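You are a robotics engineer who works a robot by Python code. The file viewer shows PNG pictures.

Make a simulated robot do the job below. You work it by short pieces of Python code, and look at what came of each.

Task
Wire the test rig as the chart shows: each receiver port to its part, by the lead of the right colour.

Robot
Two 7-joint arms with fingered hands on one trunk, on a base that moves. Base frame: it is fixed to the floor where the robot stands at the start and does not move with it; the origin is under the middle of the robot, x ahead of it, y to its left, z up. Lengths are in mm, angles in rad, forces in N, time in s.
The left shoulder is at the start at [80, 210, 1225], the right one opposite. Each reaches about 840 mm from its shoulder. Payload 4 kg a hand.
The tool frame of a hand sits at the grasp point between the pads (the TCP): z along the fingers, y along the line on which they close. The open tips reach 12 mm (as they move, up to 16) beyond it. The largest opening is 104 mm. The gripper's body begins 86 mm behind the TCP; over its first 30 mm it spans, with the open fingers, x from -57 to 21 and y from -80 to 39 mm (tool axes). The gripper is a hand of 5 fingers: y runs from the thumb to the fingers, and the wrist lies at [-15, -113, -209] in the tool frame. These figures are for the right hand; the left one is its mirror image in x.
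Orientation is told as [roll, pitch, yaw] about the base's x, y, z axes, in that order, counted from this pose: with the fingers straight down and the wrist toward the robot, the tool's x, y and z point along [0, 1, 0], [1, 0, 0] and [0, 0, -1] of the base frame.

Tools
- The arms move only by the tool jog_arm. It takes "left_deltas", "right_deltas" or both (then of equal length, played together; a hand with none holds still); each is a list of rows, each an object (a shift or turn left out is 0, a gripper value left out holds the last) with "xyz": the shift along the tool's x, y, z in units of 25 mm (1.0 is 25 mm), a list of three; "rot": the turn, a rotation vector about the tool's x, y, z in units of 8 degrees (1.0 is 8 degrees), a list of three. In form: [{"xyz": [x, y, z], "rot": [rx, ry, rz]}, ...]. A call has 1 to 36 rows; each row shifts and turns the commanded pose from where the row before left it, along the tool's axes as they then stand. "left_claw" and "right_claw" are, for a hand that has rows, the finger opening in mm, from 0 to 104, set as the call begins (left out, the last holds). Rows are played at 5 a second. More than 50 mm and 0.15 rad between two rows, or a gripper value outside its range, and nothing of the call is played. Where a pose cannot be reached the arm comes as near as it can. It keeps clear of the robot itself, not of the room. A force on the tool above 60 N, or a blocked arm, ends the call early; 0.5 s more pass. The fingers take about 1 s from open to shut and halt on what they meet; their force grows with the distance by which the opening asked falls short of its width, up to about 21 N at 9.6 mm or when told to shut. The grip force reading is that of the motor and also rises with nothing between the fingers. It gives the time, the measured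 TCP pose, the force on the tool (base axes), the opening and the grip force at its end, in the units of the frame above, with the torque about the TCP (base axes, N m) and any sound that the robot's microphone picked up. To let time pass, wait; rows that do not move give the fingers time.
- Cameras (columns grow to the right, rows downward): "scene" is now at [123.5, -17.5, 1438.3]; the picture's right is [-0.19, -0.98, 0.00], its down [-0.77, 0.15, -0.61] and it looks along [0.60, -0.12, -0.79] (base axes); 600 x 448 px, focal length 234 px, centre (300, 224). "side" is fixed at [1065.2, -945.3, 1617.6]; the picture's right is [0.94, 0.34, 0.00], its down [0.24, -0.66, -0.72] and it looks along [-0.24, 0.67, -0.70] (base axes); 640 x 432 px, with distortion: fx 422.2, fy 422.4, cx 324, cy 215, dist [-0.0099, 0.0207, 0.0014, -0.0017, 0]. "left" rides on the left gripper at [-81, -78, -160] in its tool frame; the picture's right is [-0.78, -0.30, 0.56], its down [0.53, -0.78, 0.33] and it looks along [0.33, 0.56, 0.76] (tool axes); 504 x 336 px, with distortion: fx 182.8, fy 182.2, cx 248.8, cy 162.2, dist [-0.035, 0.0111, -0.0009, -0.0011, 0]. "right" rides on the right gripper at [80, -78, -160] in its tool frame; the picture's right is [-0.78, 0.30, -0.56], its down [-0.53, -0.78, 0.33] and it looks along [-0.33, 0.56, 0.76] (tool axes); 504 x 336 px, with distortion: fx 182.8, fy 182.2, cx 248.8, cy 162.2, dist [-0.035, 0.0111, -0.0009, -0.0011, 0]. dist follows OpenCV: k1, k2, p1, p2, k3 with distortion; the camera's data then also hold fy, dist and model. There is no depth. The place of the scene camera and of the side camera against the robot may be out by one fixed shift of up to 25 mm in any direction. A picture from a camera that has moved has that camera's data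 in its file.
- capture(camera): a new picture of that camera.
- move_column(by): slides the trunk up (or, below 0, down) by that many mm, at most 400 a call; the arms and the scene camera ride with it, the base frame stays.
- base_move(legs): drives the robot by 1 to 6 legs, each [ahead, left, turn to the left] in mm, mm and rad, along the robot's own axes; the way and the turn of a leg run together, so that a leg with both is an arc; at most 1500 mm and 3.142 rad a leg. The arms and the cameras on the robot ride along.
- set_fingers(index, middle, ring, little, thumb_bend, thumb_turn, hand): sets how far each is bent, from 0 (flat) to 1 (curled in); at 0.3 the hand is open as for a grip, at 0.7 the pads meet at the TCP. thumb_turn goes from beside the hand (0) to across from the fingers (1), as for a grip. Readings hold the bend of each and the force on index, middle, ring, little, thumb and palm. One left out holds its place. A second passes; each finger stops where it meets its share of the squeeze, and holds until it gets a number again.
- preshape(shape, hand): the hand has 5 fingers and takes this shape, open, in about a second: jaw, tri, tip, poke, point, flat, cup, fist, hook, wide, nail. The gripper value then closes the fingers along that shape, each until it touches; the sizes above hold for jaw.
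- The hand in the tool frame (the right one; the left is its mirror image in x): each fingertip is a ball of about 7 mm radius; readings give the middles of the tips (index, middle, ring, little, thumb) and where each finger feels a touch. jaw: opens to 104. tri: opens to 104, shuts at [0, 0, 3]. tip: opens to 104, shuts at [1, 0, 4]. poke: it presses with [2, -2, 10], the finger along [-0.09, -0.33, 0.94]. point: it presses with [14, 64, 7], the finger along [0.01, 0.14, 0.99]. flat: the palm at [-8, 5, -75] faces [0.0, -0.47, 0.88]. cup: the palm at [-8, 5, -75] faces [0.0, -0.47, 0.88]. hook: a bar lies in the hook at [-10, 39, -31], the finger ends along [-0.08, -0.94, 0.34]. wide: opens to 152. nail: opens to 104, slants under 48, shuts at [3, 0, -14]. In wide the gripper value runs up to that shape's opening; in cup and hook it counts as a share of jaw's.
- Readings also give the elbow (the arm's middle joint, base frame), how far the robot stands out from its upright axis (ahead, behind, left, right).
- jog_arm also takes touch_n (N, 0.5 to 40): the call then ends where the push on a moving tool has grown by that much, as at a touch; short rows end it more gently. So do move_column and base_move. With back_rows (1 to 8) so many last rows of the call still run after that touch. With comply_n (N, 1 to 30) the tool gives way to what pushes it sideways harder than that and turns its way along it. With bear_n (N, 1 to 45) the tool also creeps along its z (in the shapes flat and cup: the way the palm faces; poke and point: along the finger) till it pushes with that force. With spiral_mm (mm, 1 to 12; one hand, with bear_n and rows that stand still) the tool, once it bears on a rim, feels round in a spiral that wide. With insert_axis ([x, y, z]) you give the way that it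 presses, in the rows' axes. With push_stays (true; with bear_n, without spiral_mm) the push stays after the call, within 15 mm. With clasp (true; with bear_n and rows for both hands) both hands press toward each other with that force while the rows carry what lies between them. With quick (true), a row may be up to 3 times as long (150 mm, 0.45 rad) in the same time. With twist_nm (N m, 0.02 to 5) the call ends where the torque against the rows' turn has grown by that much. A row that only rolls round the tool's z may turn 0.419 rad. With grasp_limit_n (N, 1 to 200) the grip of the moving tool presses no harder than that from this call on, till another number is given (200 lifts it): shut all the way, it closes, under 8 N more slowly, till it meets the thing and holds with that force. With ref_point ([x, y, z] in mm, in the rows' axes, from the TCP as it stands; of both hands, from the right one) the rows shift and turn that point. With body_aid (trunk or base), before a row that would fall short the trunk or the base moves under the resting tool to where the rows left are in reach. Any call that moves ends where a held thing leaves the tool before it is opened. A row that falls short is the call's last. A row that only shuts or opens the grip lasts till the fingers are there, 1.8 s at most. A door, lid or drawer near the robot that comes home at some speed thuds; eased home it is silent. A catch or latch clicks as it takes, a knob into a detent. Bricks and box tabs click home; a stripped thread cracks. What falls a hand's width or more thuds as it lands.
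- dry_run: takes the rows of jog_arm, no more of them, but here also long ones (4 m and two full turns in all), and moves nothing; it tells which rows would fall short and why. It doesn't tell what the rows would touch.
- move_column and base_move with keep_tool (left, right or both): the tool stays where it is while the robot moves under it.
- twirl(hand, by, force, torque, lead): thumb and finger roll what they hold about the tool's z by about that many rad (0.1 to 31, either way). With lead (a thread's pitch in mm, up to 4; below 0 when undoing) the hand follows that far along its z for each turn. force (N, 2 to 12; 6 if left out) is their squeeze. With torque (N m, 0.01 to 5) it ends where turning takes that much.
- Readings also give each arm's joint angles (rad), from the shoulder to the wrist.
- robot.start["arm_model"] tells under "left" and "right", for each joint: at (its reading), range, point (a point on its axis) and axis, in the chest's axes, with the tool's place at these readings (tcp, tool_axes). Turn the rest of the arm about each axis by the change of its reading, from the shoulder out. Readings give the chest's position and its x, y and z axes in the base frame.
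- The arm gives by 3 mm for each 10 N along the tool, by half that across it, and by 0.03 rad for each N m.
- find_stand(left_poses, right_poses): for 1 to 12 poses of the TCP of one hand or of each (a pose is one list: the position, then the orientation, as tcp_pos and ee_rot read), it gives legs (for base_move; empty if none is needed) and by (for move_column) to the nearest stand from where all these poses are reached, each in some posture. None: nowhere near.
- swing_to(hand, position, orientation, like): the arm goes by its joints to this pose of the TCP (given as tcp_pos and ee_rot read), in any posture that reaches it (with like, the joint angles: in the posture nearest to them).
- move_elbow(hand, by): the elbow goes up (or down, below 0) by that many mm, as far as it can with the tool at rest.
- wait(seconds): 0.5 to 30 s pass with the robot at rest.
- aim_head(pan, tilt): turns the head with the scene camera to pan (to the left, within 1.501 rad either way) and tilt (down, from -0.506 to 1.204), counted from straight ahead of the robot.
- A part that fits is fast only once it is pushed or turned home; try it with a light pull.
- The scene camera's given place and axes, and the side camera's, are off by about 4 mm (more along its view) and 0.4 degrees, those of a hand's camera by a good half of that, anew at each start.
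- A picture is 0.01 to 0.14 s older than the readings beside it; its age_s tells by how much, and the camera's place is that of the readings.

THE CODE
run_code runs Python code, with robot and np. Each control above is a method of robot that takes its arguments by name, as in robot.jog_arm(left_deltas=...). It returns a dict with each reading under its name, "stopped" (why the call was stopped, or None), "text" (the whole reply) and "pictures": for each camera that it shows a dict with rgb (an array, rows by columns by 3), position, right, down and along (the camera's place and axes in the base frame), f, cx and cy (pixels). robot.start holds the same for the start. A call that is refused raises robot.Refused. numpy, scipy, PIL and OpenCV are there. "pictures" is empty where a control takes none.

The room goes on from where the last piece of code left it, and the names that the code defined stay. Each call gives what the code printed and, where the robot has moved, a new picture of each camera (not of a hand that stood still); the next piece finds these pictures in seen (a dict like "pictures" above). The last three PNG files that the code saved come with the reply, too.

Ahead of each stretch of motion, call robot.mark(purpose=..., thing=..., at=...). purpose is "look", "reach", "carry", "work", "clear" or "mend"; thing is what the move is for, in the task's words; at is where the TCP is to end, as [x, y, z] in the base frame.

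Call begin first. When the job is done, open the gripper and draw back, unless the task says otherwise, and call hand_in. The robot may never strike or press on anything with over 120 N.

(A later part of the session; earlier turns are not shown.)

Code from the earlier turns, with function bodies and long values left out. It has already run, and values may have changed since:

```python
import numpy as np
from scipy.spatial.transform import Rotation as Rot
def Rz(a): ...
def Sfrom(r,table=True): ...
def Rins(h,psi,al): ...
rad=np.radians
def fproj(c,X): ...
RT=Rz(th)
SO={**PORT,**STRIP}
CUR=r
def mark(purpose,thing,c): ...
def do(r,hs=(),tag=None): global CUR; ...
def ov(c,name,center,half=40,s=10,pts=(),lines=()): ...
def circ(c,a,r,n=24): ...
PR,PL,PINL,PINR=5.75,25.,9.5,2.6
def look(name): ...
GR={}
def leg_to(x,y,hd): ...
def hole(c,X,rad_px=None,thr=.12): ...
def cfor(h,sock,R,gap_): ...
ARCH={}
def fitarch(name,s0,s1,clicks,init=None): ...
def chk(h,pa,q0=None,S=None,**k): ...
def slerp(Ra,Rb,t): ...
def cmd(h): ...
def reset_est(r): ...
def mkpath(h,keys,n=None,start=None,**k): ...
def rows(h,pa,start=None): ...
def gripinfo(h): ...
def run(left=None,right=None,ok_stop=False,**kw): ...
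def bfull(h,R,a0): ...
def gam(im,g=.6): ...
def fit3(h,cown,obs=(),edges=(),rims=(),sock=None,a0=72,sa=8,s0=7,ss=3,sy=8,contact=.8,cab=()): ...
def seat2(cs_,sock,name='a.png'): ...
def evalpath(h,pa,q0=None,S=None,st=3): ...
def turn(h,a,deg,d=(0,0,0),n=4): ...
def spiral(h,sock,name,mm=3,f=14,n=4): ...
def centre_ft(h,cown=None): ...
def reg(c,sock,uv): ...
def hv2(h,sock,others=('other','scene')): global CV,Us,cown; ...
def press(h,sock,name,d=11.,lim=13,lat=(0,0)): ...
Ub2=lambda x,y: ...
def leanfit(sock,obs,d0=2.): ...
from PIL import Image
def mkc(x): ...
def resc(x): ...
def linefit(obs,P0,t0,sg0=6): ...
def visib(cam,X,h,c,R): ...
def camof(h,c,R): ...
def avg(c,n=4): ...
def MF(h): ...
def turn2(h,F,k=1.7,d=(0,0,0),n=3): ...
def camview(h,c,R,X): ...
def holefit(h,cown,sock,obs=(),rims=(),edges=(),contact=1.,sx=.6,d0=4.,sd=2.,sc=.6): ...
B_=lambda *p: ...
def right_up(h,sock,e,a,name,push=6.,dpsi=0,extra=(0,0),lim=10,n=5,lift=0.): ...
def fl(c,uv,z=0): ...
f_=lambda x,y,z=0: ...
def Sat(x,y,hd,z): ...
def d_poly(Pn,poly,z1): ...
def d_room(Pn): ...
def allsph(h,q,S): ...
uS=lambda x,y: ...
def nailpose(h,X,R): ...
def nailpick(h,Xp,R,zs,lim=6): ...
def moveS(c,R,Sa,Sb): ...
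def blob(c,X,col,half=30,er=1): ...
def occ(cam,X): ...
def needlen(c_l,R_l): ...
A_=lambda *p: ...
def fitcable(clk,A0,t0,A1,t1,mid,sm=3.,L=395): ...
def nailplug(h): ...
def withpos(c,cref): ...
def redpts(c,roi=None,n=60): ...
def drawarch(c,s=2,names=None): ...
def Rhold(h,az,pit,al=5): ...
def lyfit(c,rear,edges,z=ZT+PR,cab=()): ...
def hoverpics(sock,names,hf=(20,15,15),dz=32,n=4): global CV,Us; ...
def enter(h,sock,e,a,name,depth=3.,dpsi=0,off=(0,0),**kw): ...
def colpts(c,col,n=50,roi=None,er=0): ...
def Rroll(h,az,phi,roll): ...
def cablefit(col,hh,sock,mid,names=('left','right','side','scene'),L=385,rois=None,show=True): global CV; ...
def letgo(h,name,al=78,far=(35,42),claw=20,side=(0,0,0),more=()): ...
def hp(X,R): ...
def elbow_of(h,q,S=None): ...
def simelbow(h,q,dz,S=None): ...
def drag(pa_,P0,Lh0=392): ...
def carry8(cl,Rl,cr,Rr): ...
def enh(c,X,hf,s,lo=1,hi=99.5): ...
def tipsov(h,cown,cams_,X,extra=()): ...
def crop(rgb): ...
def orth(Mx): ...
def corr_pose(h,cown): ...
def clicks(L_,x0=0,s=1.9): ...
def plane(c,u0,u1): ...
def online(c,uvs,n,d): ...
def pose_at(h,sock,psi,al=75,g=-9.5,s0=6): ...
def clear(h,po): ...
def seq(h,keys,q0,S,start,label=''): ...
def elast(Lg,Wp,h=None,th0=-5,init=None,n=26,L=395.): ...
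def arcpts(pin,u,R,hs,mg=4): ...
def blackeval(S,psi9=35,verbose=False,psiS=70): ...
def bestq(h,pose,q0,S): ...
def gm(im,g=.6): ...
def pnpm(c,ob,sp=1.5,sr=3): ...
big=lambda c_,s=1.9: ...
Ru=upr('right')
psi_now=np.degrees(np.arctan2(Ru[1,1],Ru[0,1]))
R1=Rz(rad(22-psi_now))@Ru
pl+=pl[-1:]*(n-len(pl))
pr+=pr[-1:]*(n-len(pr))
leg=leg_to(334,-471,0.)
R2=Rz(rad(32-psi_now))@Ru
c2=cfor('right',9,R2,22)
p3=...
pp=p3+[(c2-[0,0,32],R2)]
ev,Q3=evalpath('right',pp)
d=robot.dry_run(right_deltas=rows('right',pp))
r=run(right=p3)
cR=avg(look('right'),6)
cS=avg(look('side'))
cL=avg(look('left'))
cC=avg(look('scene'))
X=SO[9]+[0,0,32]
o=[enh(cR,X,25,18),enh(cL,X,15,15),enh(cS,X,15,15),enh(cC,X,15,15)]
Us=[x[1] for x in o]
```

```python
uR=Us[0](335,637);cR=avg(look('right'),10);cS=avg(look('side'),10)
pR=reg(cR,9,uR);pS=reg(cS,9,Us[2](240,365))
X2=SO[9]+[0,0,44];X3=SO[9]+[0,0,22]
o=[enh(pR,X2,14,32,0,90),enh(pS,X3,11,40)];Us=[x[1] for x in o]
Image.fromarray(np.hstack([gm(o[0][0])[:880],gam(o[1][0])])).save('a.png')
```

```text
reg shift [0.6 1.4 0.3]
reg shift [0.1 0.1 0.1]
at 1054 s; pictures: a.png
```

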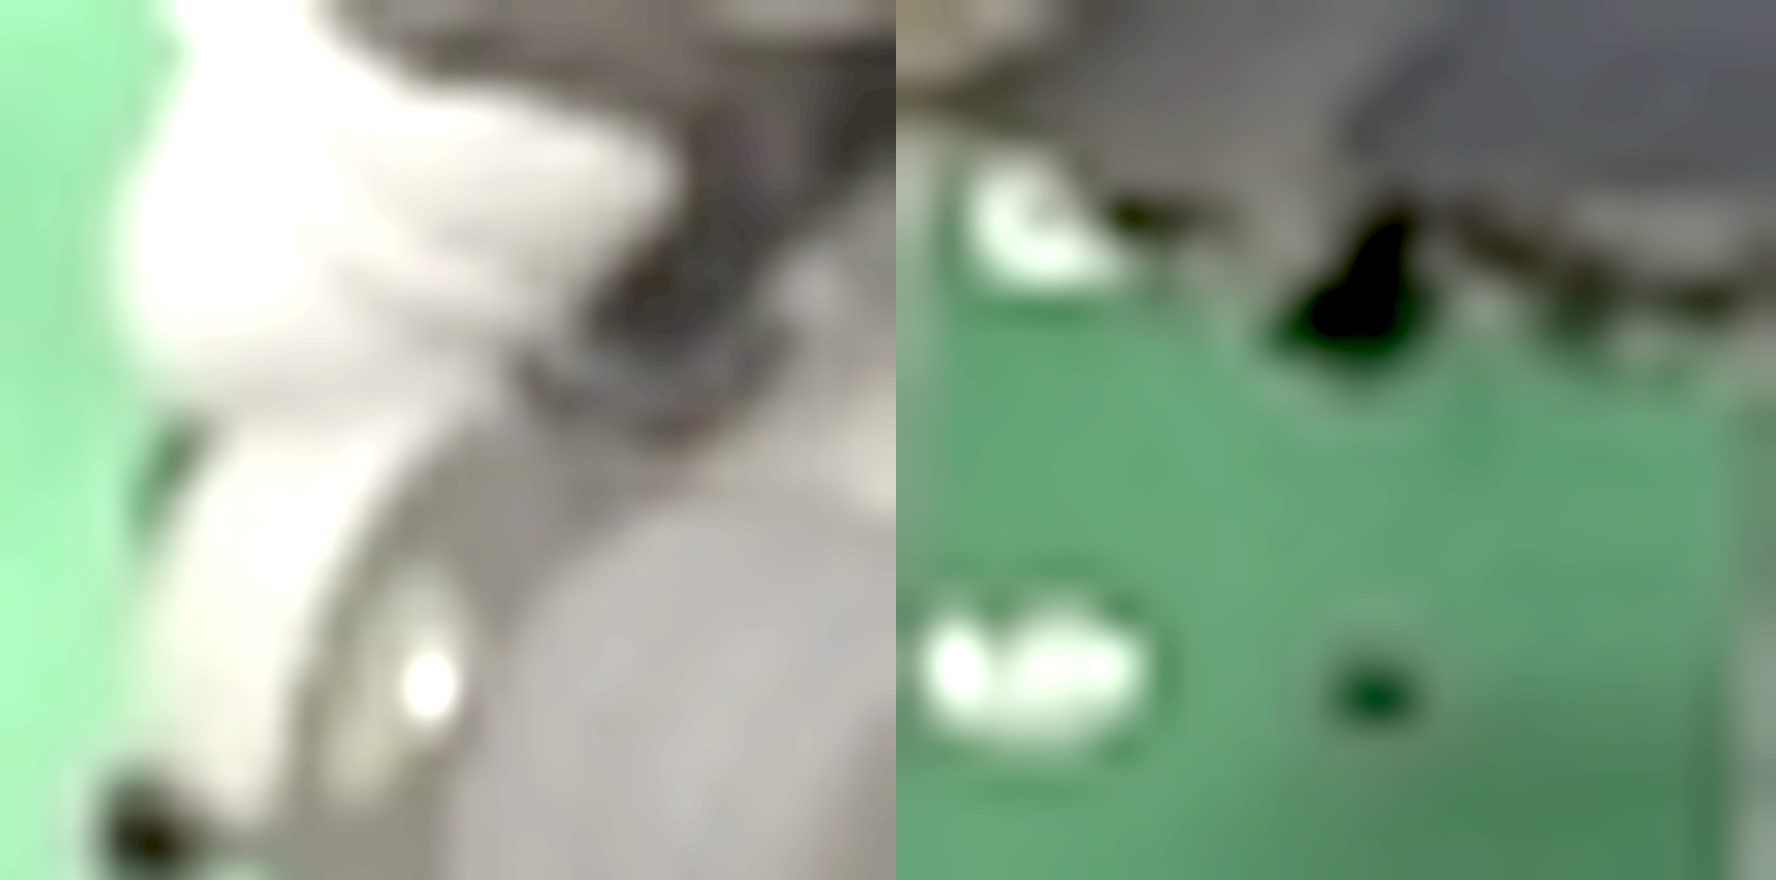

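```python
U,V_=Us
rr=[(pR,U(*p_),0,.35) for p_ in [(505,365),(680,448),(775,385),(797,325)]];rs_=[(pS,V_(*p_),25,.4) for p_ in [(369,335),(454,370),(539,305),(515,350)]];rf=[(pR,U(*p_),25,.5) for p_ in [(140,490),(168,428)]]
for rims in (rr+rs_,rr+rs_+rf):
    e,a=fit3('right',pR,obs=[(pR,U(640,275),0,1.2)],rims=rims,sock=9,a0=75,sa=8,s0=5.5,ss=1.5,sy=8)
L_=[circ(e,a,PR),circ(e+a*25,a,PR),np.array([e,e+a*34.5]),circ(SO[9],[0,0,1],2.5)]
Image.fromarray(np.hstack([gm(ov(pR,None,X2,14,32,lines=L_)[0])[:880],gam(ov(pS,None,X3,11,40,lines=L_)[0])])).save('a.png')
```

```text
right alpha 85.7 ay -4.9 s 7.0 rear(tool) [-1.2  2.7 -3.4] a [-0.15  0.13 -0.98] tip-hole [-3.1  6.  23. ] sd [1.  1.5 0.7] 
  res [-0.2  0.1  0.8 -0.1  0.6  1.2  0.8  0.1 -0.6 -0.3  3.1  0.9 -0.7  1.   1.3 -0.6]
right alpha 83.7 ay -5.3 s 7.3 rear(tool) [-1.   2.6 -3.8] a [-0.14  0.1  -0.99] tip-hole [-2.9  4.9 23.1] sd [0.8 0.7 0.6] 
  res [-0.2  0.1  0.7  0.1  0.4  1.   0.6 -0.2 -0.7 -0.6  0.  -0.5  3.2  1.  -0.9  1.2  1.1 -0.7]
at 1054 s; pictures: a.png
```

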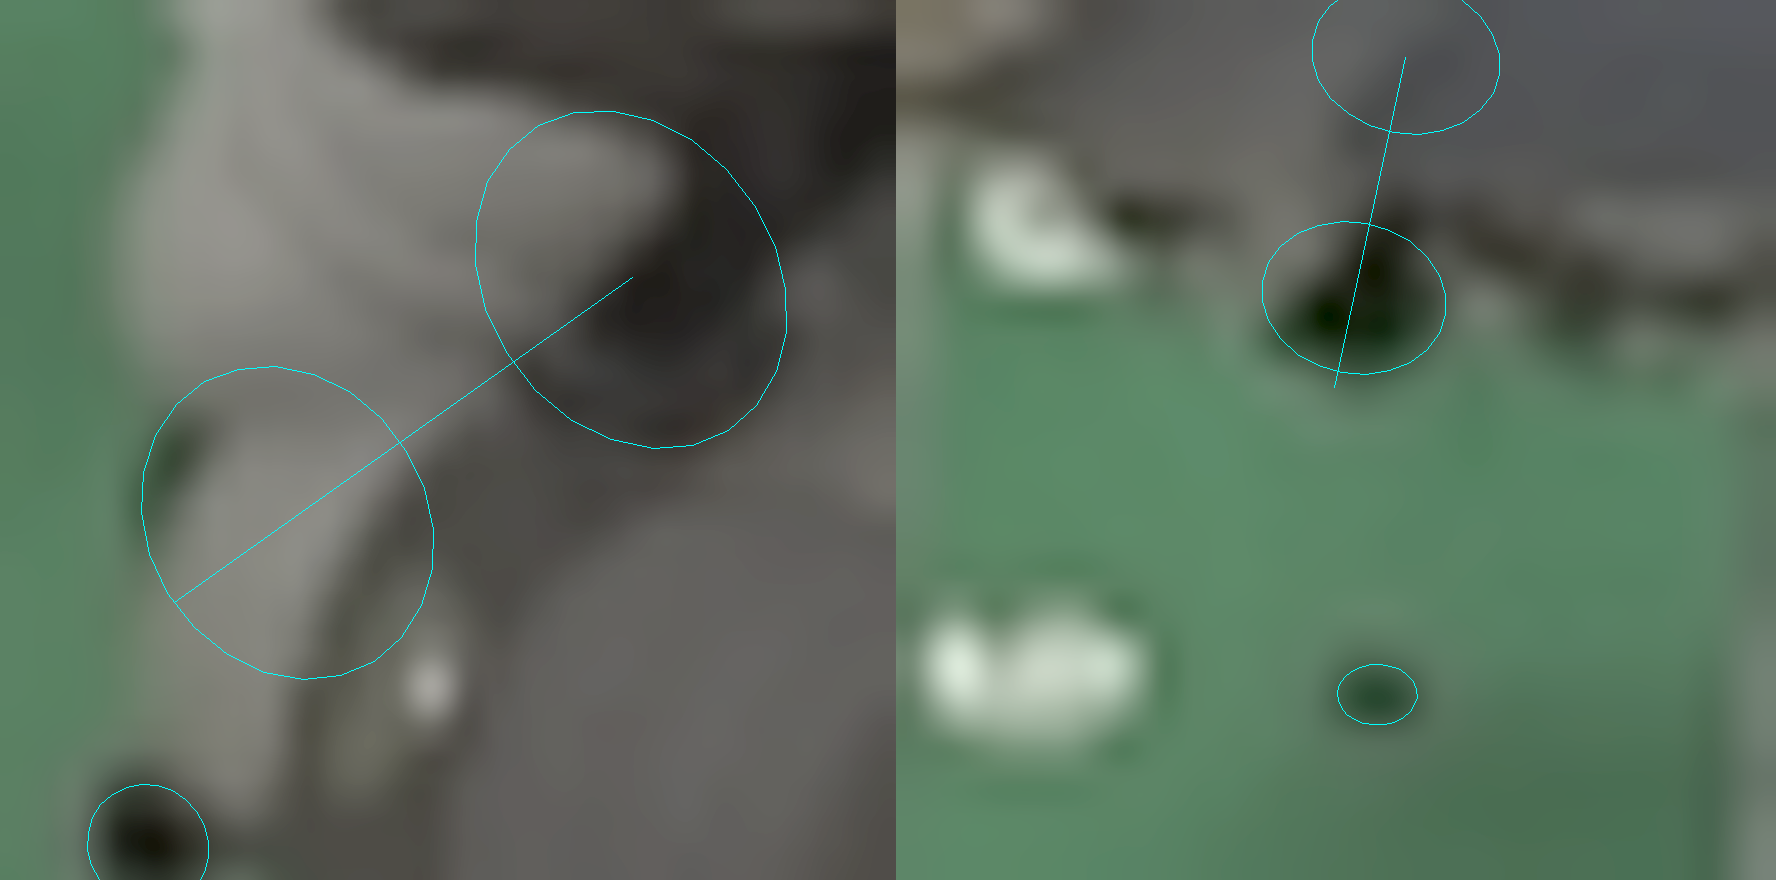

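```python
cc,R=cmd('right');w=np.cross(a,[0,0,-1.]);n_=np.linalg.norm(w)
for dpsi in (0,6,12):
    dR=Rz(rad(dpsi))@Rot.from_rotvec(w/n_*np.arcsin(n_)).as_matrix();R2=dR@R
    pp=[(cfor('right',9,R2,g_),R2) for g_ in (12,3,-9.5)];print(dpsi,[clear('right',p_) for p_ in pp],evalpath('right',[cmd('right')]+pp)[0])
```

```text
0 [({'purple': 3, 'grey': -7}, 13), ({'purple': 10, 'grey': -9}, 12), ({'grey': -2}, 12)] {'j2': 0.47, 'jm': 0.18, 'q6': 0.34, 'arm': 76, 'body': 101, 'hcl': 12, 'err': 0.0, 'dq': 0.39}
6 [({'purple': 2, 'grey': -7}, 25), ({'purple': 10, 'grey': -9}, 25), ({'purple': 19, 'grey': -4}, 25)] {'j2': 0.47, 'jm': 0.28, 'q6': 0.31, 'arm': 85, 'body': 113, 'hcl': 25, 'err': 0.0, 'dq': 0.19}
12 [({'purple': 2, 'grey': -6}, 37), ({'purple': 8, 'grey': -7}, 37), ({'purple': 15, 'grey': -6}, 37)] {'j2': 0.53, 'jm': 0.34, 'q6': 0.27, 'arm': 94, 'body': 119, 'hcl': 29, 'err': 0.0, 'dq': 0.15}
at 1054 s; pictures: none, as the robot has not moved
```

```python
def lower_to(h,sock,e,a,gap_,dpsi=0,frac=1.):
    cc,R=cmd(h);w=np.cross(a,[0,0,-1.]);n=np.linalg.norm(w);dR=Rz(rad(dpsi))@Rot.from_rotvec(w/n*np.arcsin(n)*frac).as_matrix();R2=dR@R
    tip=e+a*(PL+PINL);rel_=R@(GR[h][0]+GR[h][1]*(PL+PINL));c2=cc+(SO[sock]+[0,0,gap_]-tip)+rel_-dR@rel_
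    m=max(3,int(np.ceil(np.linalg.norm(c2-cc)/3)),int(np.ceil(Rot.from_matrix(dR).magnitude()/.035)))
    return run(**{h:[(cc+(c2-cc)*k/m,slerp(R,R2,k/m)) for k in range(1,m+1)]})
mark('work','black lead into port 9',SO[9]+[0,0,16])
r=lower_to('right',9,e,a,9,dpsi=6);gripinfo('right')
cR=avg(look('right'),8);cS=avg(look('side'),8)
X2=SO[9]+[0,0,26];X3=SO[9]+[0,0,15]
o=[enh(cR,X2,14,32,0,97),enh(cS,X3,11,40)];Us=[x[1] for x in o]
Image.fromarray(np.hstack([gm(o[0][0],.8)[:880],gam(o[1][0])])).save('a.png');print(hole(cR,SO[7]),hole(cR,SO['LAMPS']))
```

```text
right c [ 702.3 -520.3  858.8] sw 53 jm 0.28 armcl 86 F [ 0.4 -0.1  1.1] w 0.0 ff [2.6, 6.3]
  err {'right': [0.0, 0.2, -0.7]}
  tips [[8.5, 2.1, 3.4], [-9.0, 9.2, 5.1], [2.3, -8.4, 3.6]] touch [[5.6, 3.3, 3.4], [-5.9, 7.3, 4.6], None, None, [0.2, -2.2, 4.0]] [2.6, 6.4, 0.0, 0.0, 6.3, 0.0]
(array([201.2 , 149.97]), array([0.28, 0.46]), np.float64(0.36723163841807904)) (array([226.72, 100.4 ]), array([ 0.27, -0.11]), np.float64(0.7099236641221375))
at 1056 s; pictures: scene, right, side, a.png
```

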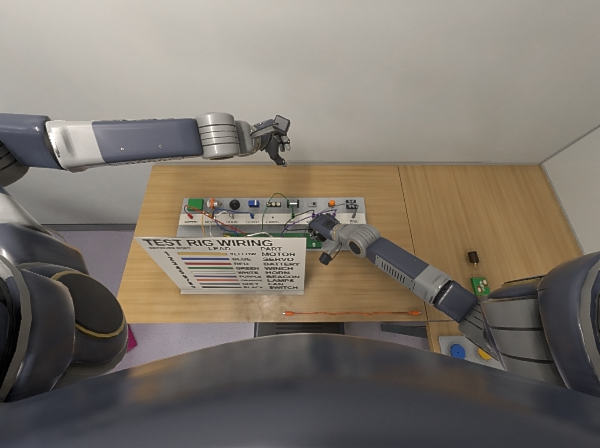

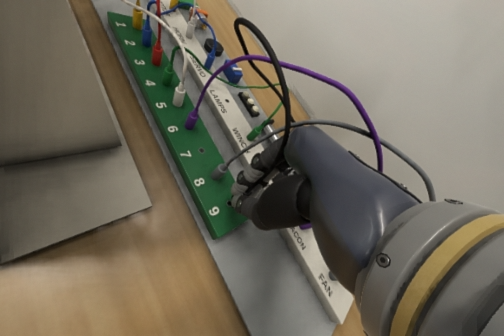

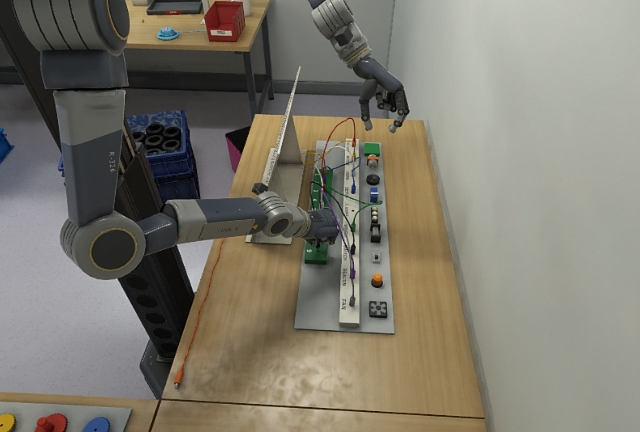

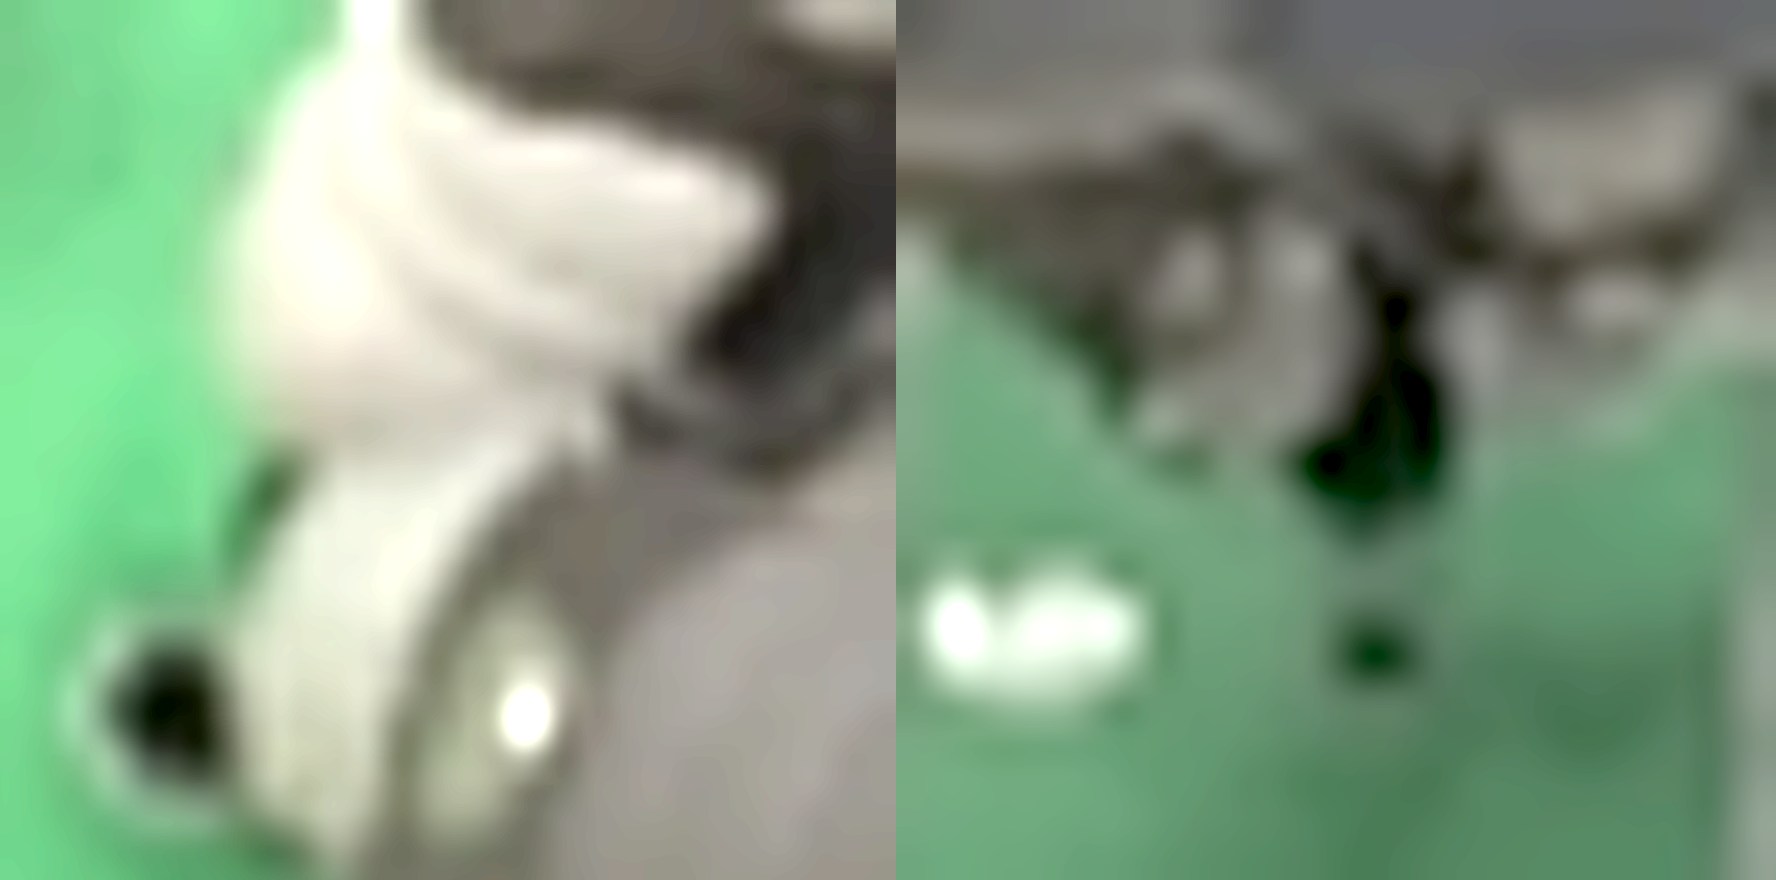

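```python
U,V_=Us;pR=reg(cR,9,U(175,713));pS=reg(cS,9,V_(482,655))
rr=[(pR,U(*p_),0,.35) for p_ in [(603,402),(772,487),(868,422)]];rs_=[(pS,V_(*p_),25,.4) for p_ in [(392,465),(420,505),(535,500),(556,450)]];rf=[(pR,U(*p_),25,.4) for p_ in [(230,535),(262,468)]]
e,a=fit3('right',pR,obs=[(pR,U(735,315),0,1.2)],rims=rr+rs_+rf,edges=[(pS,V_(555,390),.6)],sock=9,a0=82,sa=8,s0=6.5,ss=1.5,sy=8)
L_=[circ(e,a,PR),circ(e+a*25,a,PR),np.array([e,e+a*34.5]),circ(SO[9],[0,0,1],2.5)]
Image.fromarray(np.hstack([gm(ov(pR,None,X2,14,32,lines=L_)[0])[:880],gam(ov(pS,None,X3,11,40,lines=L_)[0])])).save('a.png')
```

```text
reg shift [0.  1.1 0.1]
reg shift [-0.   0.2  0.1]
right alpha 83.7 ay -4.9 s 6.8 rear(tool) [-1.1  2.6 -3.3] a [ 0.01  0.   -1.  ] tip-hole [-0.1  0.5  9. ] sd [0.6 0.8 0.6] 
  res [-0.2 -0.1 -0.6  0.3  0.4  0.5 -0.3 -0.2 -0.4 -0.9  0.5 -0.9  2.7  1.6 -0.8  0.2  0.2 -0.6]
at 1056 s; pictures: a.png
```

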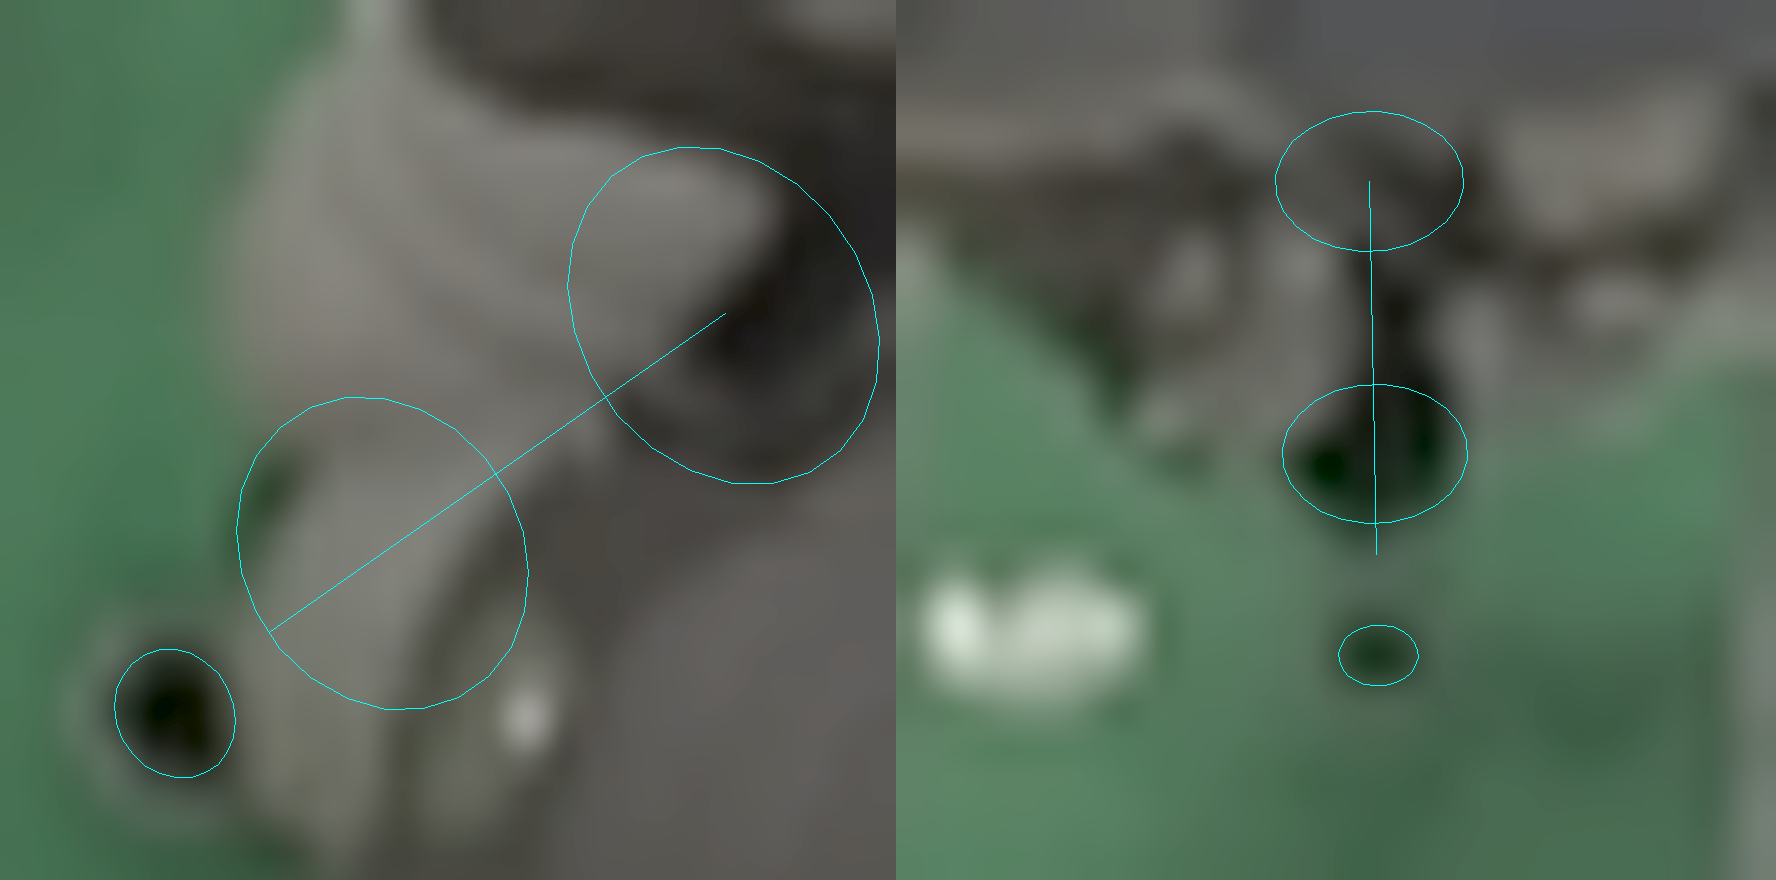

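```python
r,F,d=enter('right',9,e,a,'black',depth=4.5);gripinfo('right')
cR=avg(look('right'),8);cS=avg(look('side'),8)
X2=SO[9]+[0,0,17];X3=SO[9]+[0,0,12]
o=[enh(cR,X2,14,32,0,97),enh(cS,X3,11,40)];Us=[x[1] for x in o]
Image.fromarray(np.hstack([gm(o[0][0],.8)[:880],gam(o[1][0])])).save('a.png');print(hole(cR,SO[7]),hole(cR,SO['LAMPS']))
```

```text
enter: stopped  depth 2.5 F [ 0.4 -0.1  2.9] MF [ 0.65 -0.48  3.59] [4.7, 8.9, 0.0, 0.1, 6.4, 0.0] hcl 26 
  tips [[8.6, 3.1, 3.4], [-10.5, 9.2, 4.6], [2.3, -6.7, 2.0]] touch [[5.7, 4.9, 5.0], [-6.0, 7.2, 5.5], None, None, [1.1, -2.2, 4.5]] [4.7, 8.9, 0.0, 0.1, 6.4, 0.0]
(array([203.4 , 145.12]), array([ 0.41, -0.53]), np.float64(0.29281767955801113)) (array([229.19,  95.18]), array([ 0.53, -0.97]), np.float64(0.7650375939849625))
at 1059 s; pictures: scene, right, side, a.png
```

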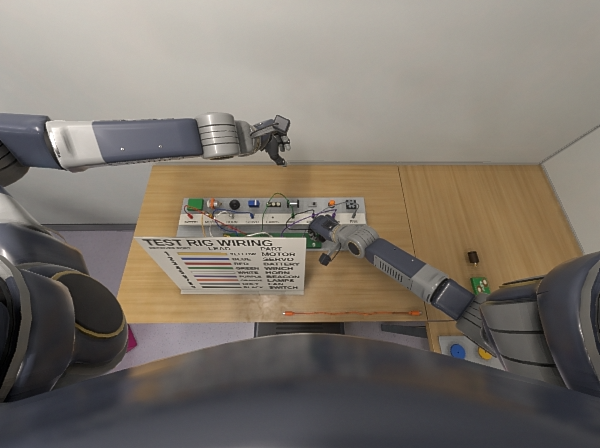

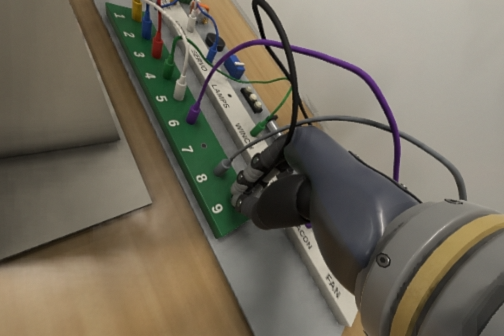

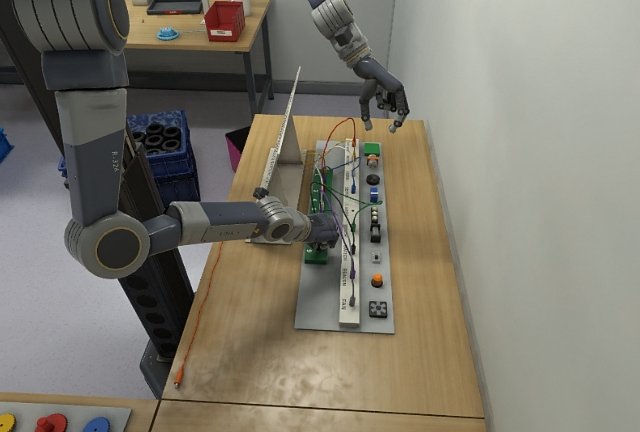

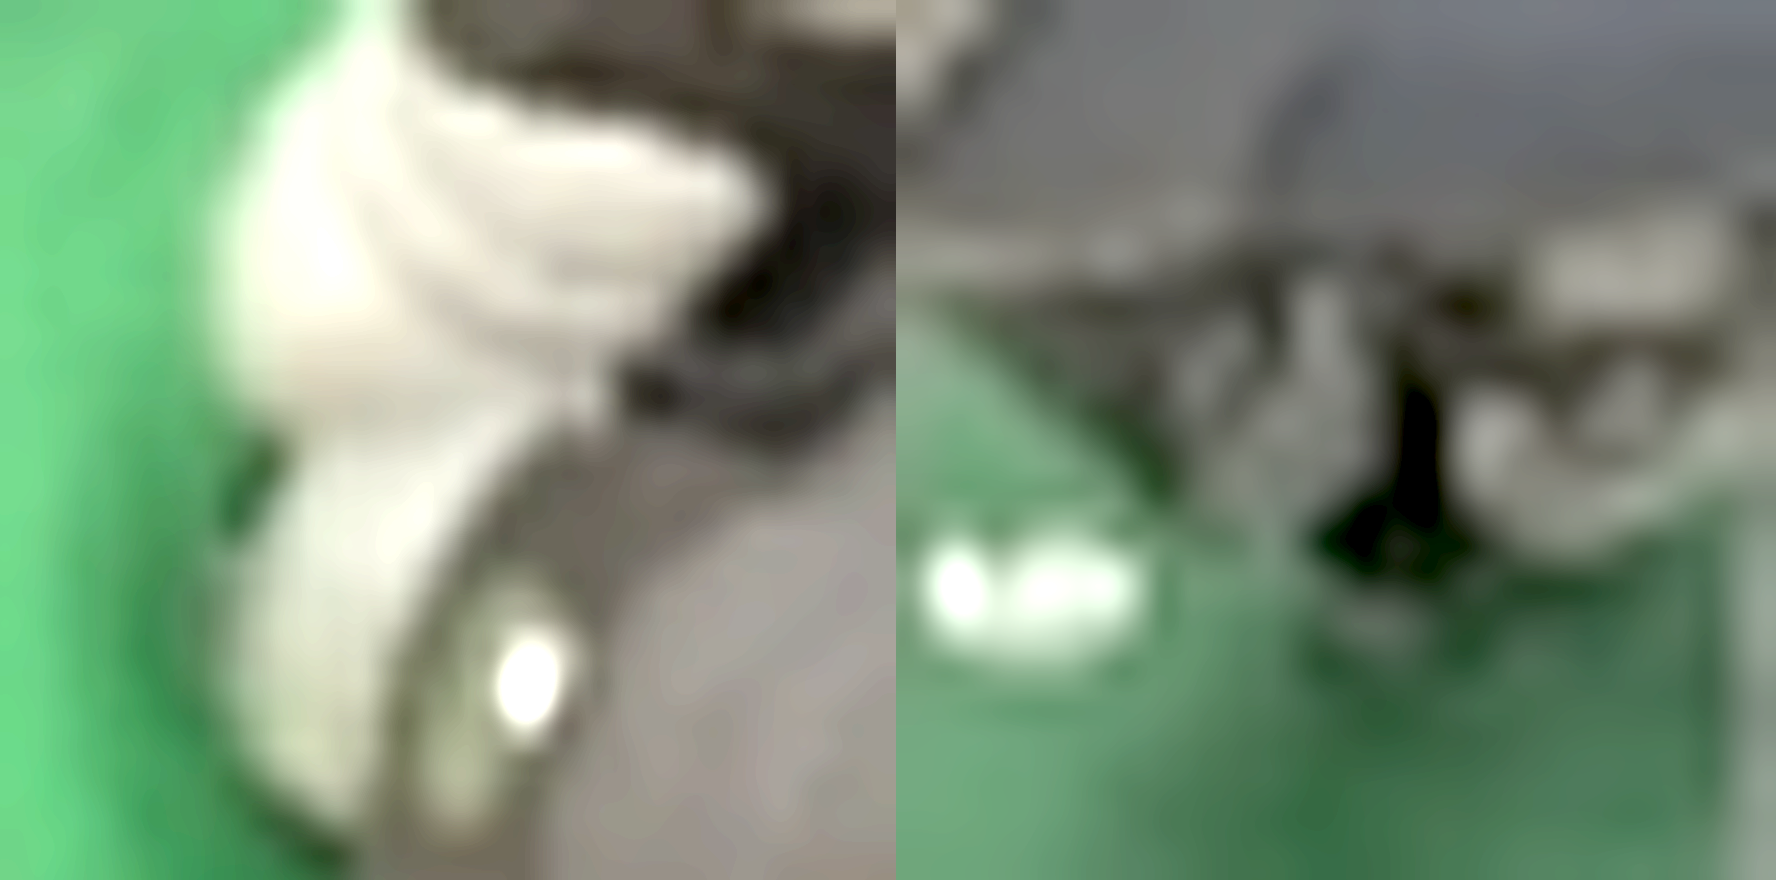

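```python
U,V_=Us
pR2=dict(cR);pR2['position']=cR['position']+RT@np.array([0,1.1,.1]);pR2=reg(pR2,9,fproj(pR2,RT@SO[9])+np.array([.15,-1.05]))
pS2=dict(cS);pS2['position']=pS['position']
rr=[(pR2,U(*p_),0,.35) for p_ in [(610,385),(775,462),(868,400)]];rs_=[(pS2,V_(*p_),25,.4) for p_ in [(410,545),(500,603),(585,550)]];rf=[(pR2,U(*p_),25,.4) for p_ in [(218,510),(245,445)]]
e,a=holefit('right',pR2,9,obs=[(pR2,U(740,290),0,1.2)],rims=rr+rs_+rf,d0=3.,sd=.8,contact=1.5)
L_=[circ(e,a,PR),circ(e+a*25,a,PR),np.array([e,e+a*34.5]),circ(SO[9],[0,0,1],2.5)]
Image.fromarray(np.hstack([gm(ov(pR2,None,X2,14,32,lines=L_)[0])[:880],gam(ov(pS2,None,X3,11,40,lines=L_)[0])])).save('a.png')
```

```text
reg shift [-0.6 -1.  -0.4]
tip-hole [ 0.1  0.4 -3. ] rear-hole [ 1.1  0.5 31.5] lean 1.6 camoff [-0.3  0.2 -0.1] s 6.6 alpha 85 ay -7 sd [0.47 0.5  0.64 0.02 0.02] 
 res [-0.4  0.1  0.3  0.   0.5 -0.9 -0.5  0.3  0.4  0.1  1.7  0.7  0.1  0.2  0.6  0.  -0.4  0.3 -0.2]
at 1059 s; pictures: a.png
```

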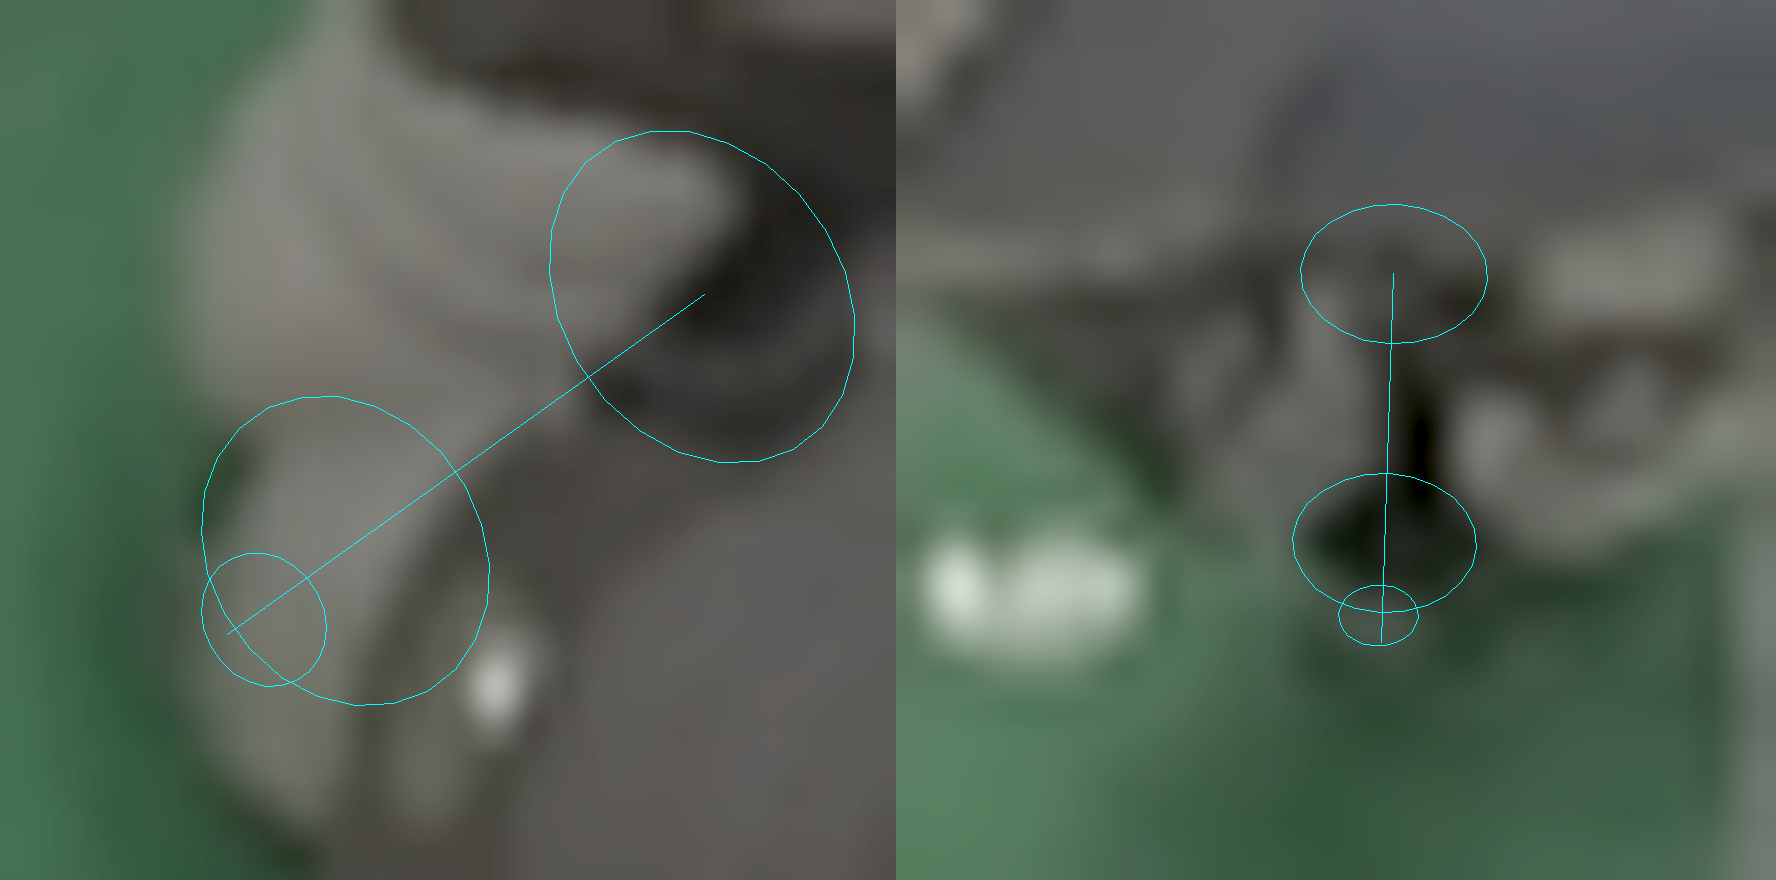

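```python
ok=right_up('right',9,e,a,'black',push=9,extra=(-.5,-.6),lim=11,n=2)
gripinfo('right')
cR=avg(look('right'),8);cS=avg(look('side'),8)
X2=SO[9]+[0,0,14];X3=SO[9]+[0,0,12]
o=[enh(cR,X2,14,32,0,97),enh(cS,X3,11,40)];Us=[x[1] for x in o]
Image.fromarray(np.hstack([gm(o[0][0],.8)[:880],gam(o[1][0])])).save('a.png');print(hole(cR,SO[7]),hole(cR,SO['LAMPS']))
```

```text
move [-1.3 -0.7 -0.1] hcl 27
NOTE ['heard: snap']
SNAP MF [ 0.25 -2.02  8.48] z 16.7 [9.2, 15.4, 0.1, 0.0, 12.1, 0.0] 
  tips [[8.0, 2.5, 2.9], [-10.5, 9.2, 4.6], [2.2, -5.4, 2.3]] touch [[6.3, 5.4, 7.3], [-5.3, 7.1, 7.1], None, None, [0.9, -1.5, 3.3]] [9.2, 15.4, 0.1, 0.0, 12.1, 0.0]
(array([205.73, 141.9 ]), array([ 1.57, -0.65]), np.float64(0.30459770114942525)) (array([230.61,  92.93]), array([ 1.09, -1.02]), np.float64(0.7408829174664108))
at 1062 s; pictures: scene, right, side, a.png
```

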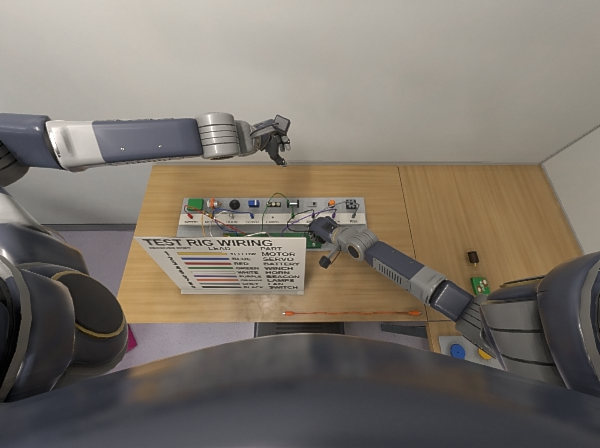

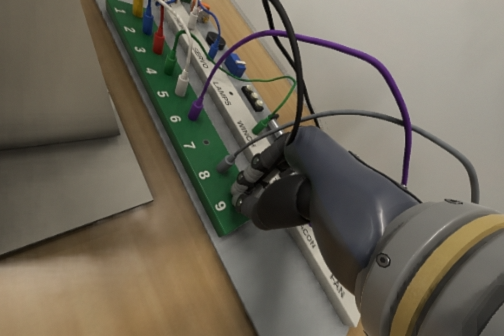

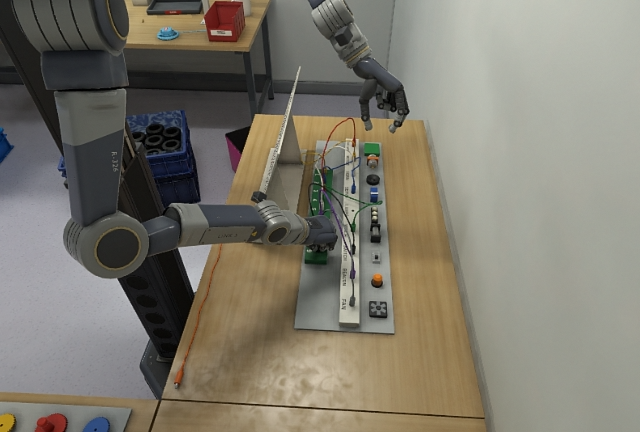

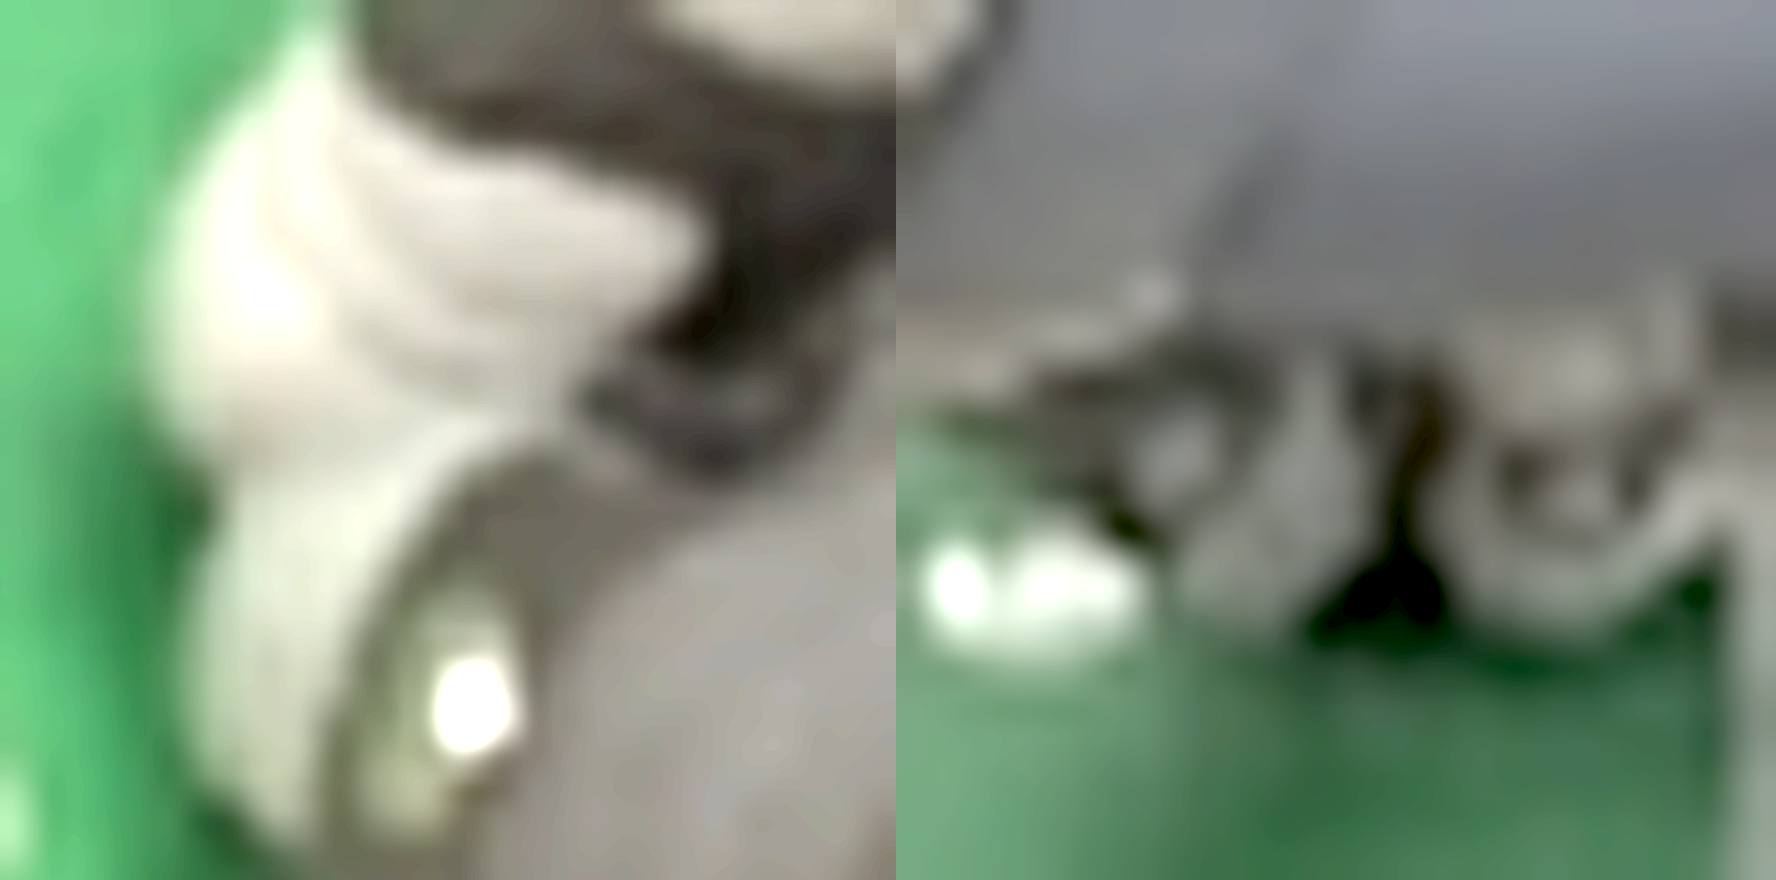

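```python
cr,Rr=cmd('right');b=bfull('right',Rr,85);b[2]=0;b/=np.linalg.norm(b);print(b,cr)
p0=[(cr+[0,0,k],Rr) for k in (1.5,3,4.5,5)]
Rx=Rins('right',rad(25),rad(82))
pr=p0+mkpath('right',[(cr-b*9+[0,0,16],Rr),(cr-b*22+[-4,-3,26],Rr),(np.array([690,-585,885.]),slerp(Rr,Rx,.5)),(np.array([655,-660,925.]),Rx)],start=p0[-1],v=14)
Q=chk('right',pr);print([clear('right',p_) for p_ in pr[3:14]],evalpath('right',pr)[0])
mark('clear','black lead',pr[-1][0])
r=run(right=pr,right_claw=18)
cL=avg(look('left'));cS=avg(look('side'));cR=avg(look('right'));cC=avg(look('scene'))
seat2([cR,cS,cC],9,'b.png')
X=np.array([750,-480,930.]);o=[ov(cL,None,X,(100,62),5),ov(cR,None,X,(125,125),4),ov(cS,None,X,(62,62),4)]
Us=[x[1] for x in o];im=np.zeros((1120,2000,3),np.uint8);im[:620,:1000]=o[0][0];im[:1000,1000:]=o[1][0];im[624:,:496]=o[2][0]
o3=ov(cC,None,X,(41,41),6);Us.append(o3[1]);im[624:1116,500:992]=o3[0]
Image.fromarray(gam(im)).save('a.png')
```

```text
[-0.62  0.78  0.  ] [ 701.28 -521.54  836.71]
right n 19 armcl 88 handcl 28 jm 0.04 err 0.0 sw [54, 54, 56, 53, 51, 51, 52] qend [ 1.82  0.86 -2.47  1.77  0.64 -0.44  0.11]
  rig 9@0 table 46 {'purple': '-5@6', 'grey': '-4@3'}
[({'purple': 19, 'grey': -4}, 28), ({'purple': 15, 'grey': -3}, 29), ({'purple': 5, 'grey': -2}, 34), ({'purple': -5, 'grey': 0}, 44), ({'purple': -2, 'grey': 6}, 54), ({'purple': 8, 'grey': 14}, 62), ({'purple': 16}, 69), ({}, 76), ({}, 86), ({}, 95), ({}, 105)] {'j2': 0.86, 'jm': 0.04, 'q6': 0.28, 'arm': 88, 'body': 115, 'hcl': 28, 'err': 0.0, 'dq': 0.08}
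right c [ 656.2 -660.6  925.3] sw 60 jm 0.07 armcl 217 F [ 0.   0.1 -0.2] w 17.5 ff [0.0, 0.0]
  err {'right': [1.2, -0.6, 0.3]}
right holes 2 shift [-0.1  0.5 -0.8] [ 3.4  0.4 -0.1] rms 0.07
side holes 1 shift [0. 0. 0.] [-0.1 -0.1  0. ] rms 0.0
scene holes 1 shift [-0.1 -0.2 -0. ] [ 0.2 -0.6  0. ] rms 0.0
at 1066 s; pictures: scene, right, side, b.png, a.png
```

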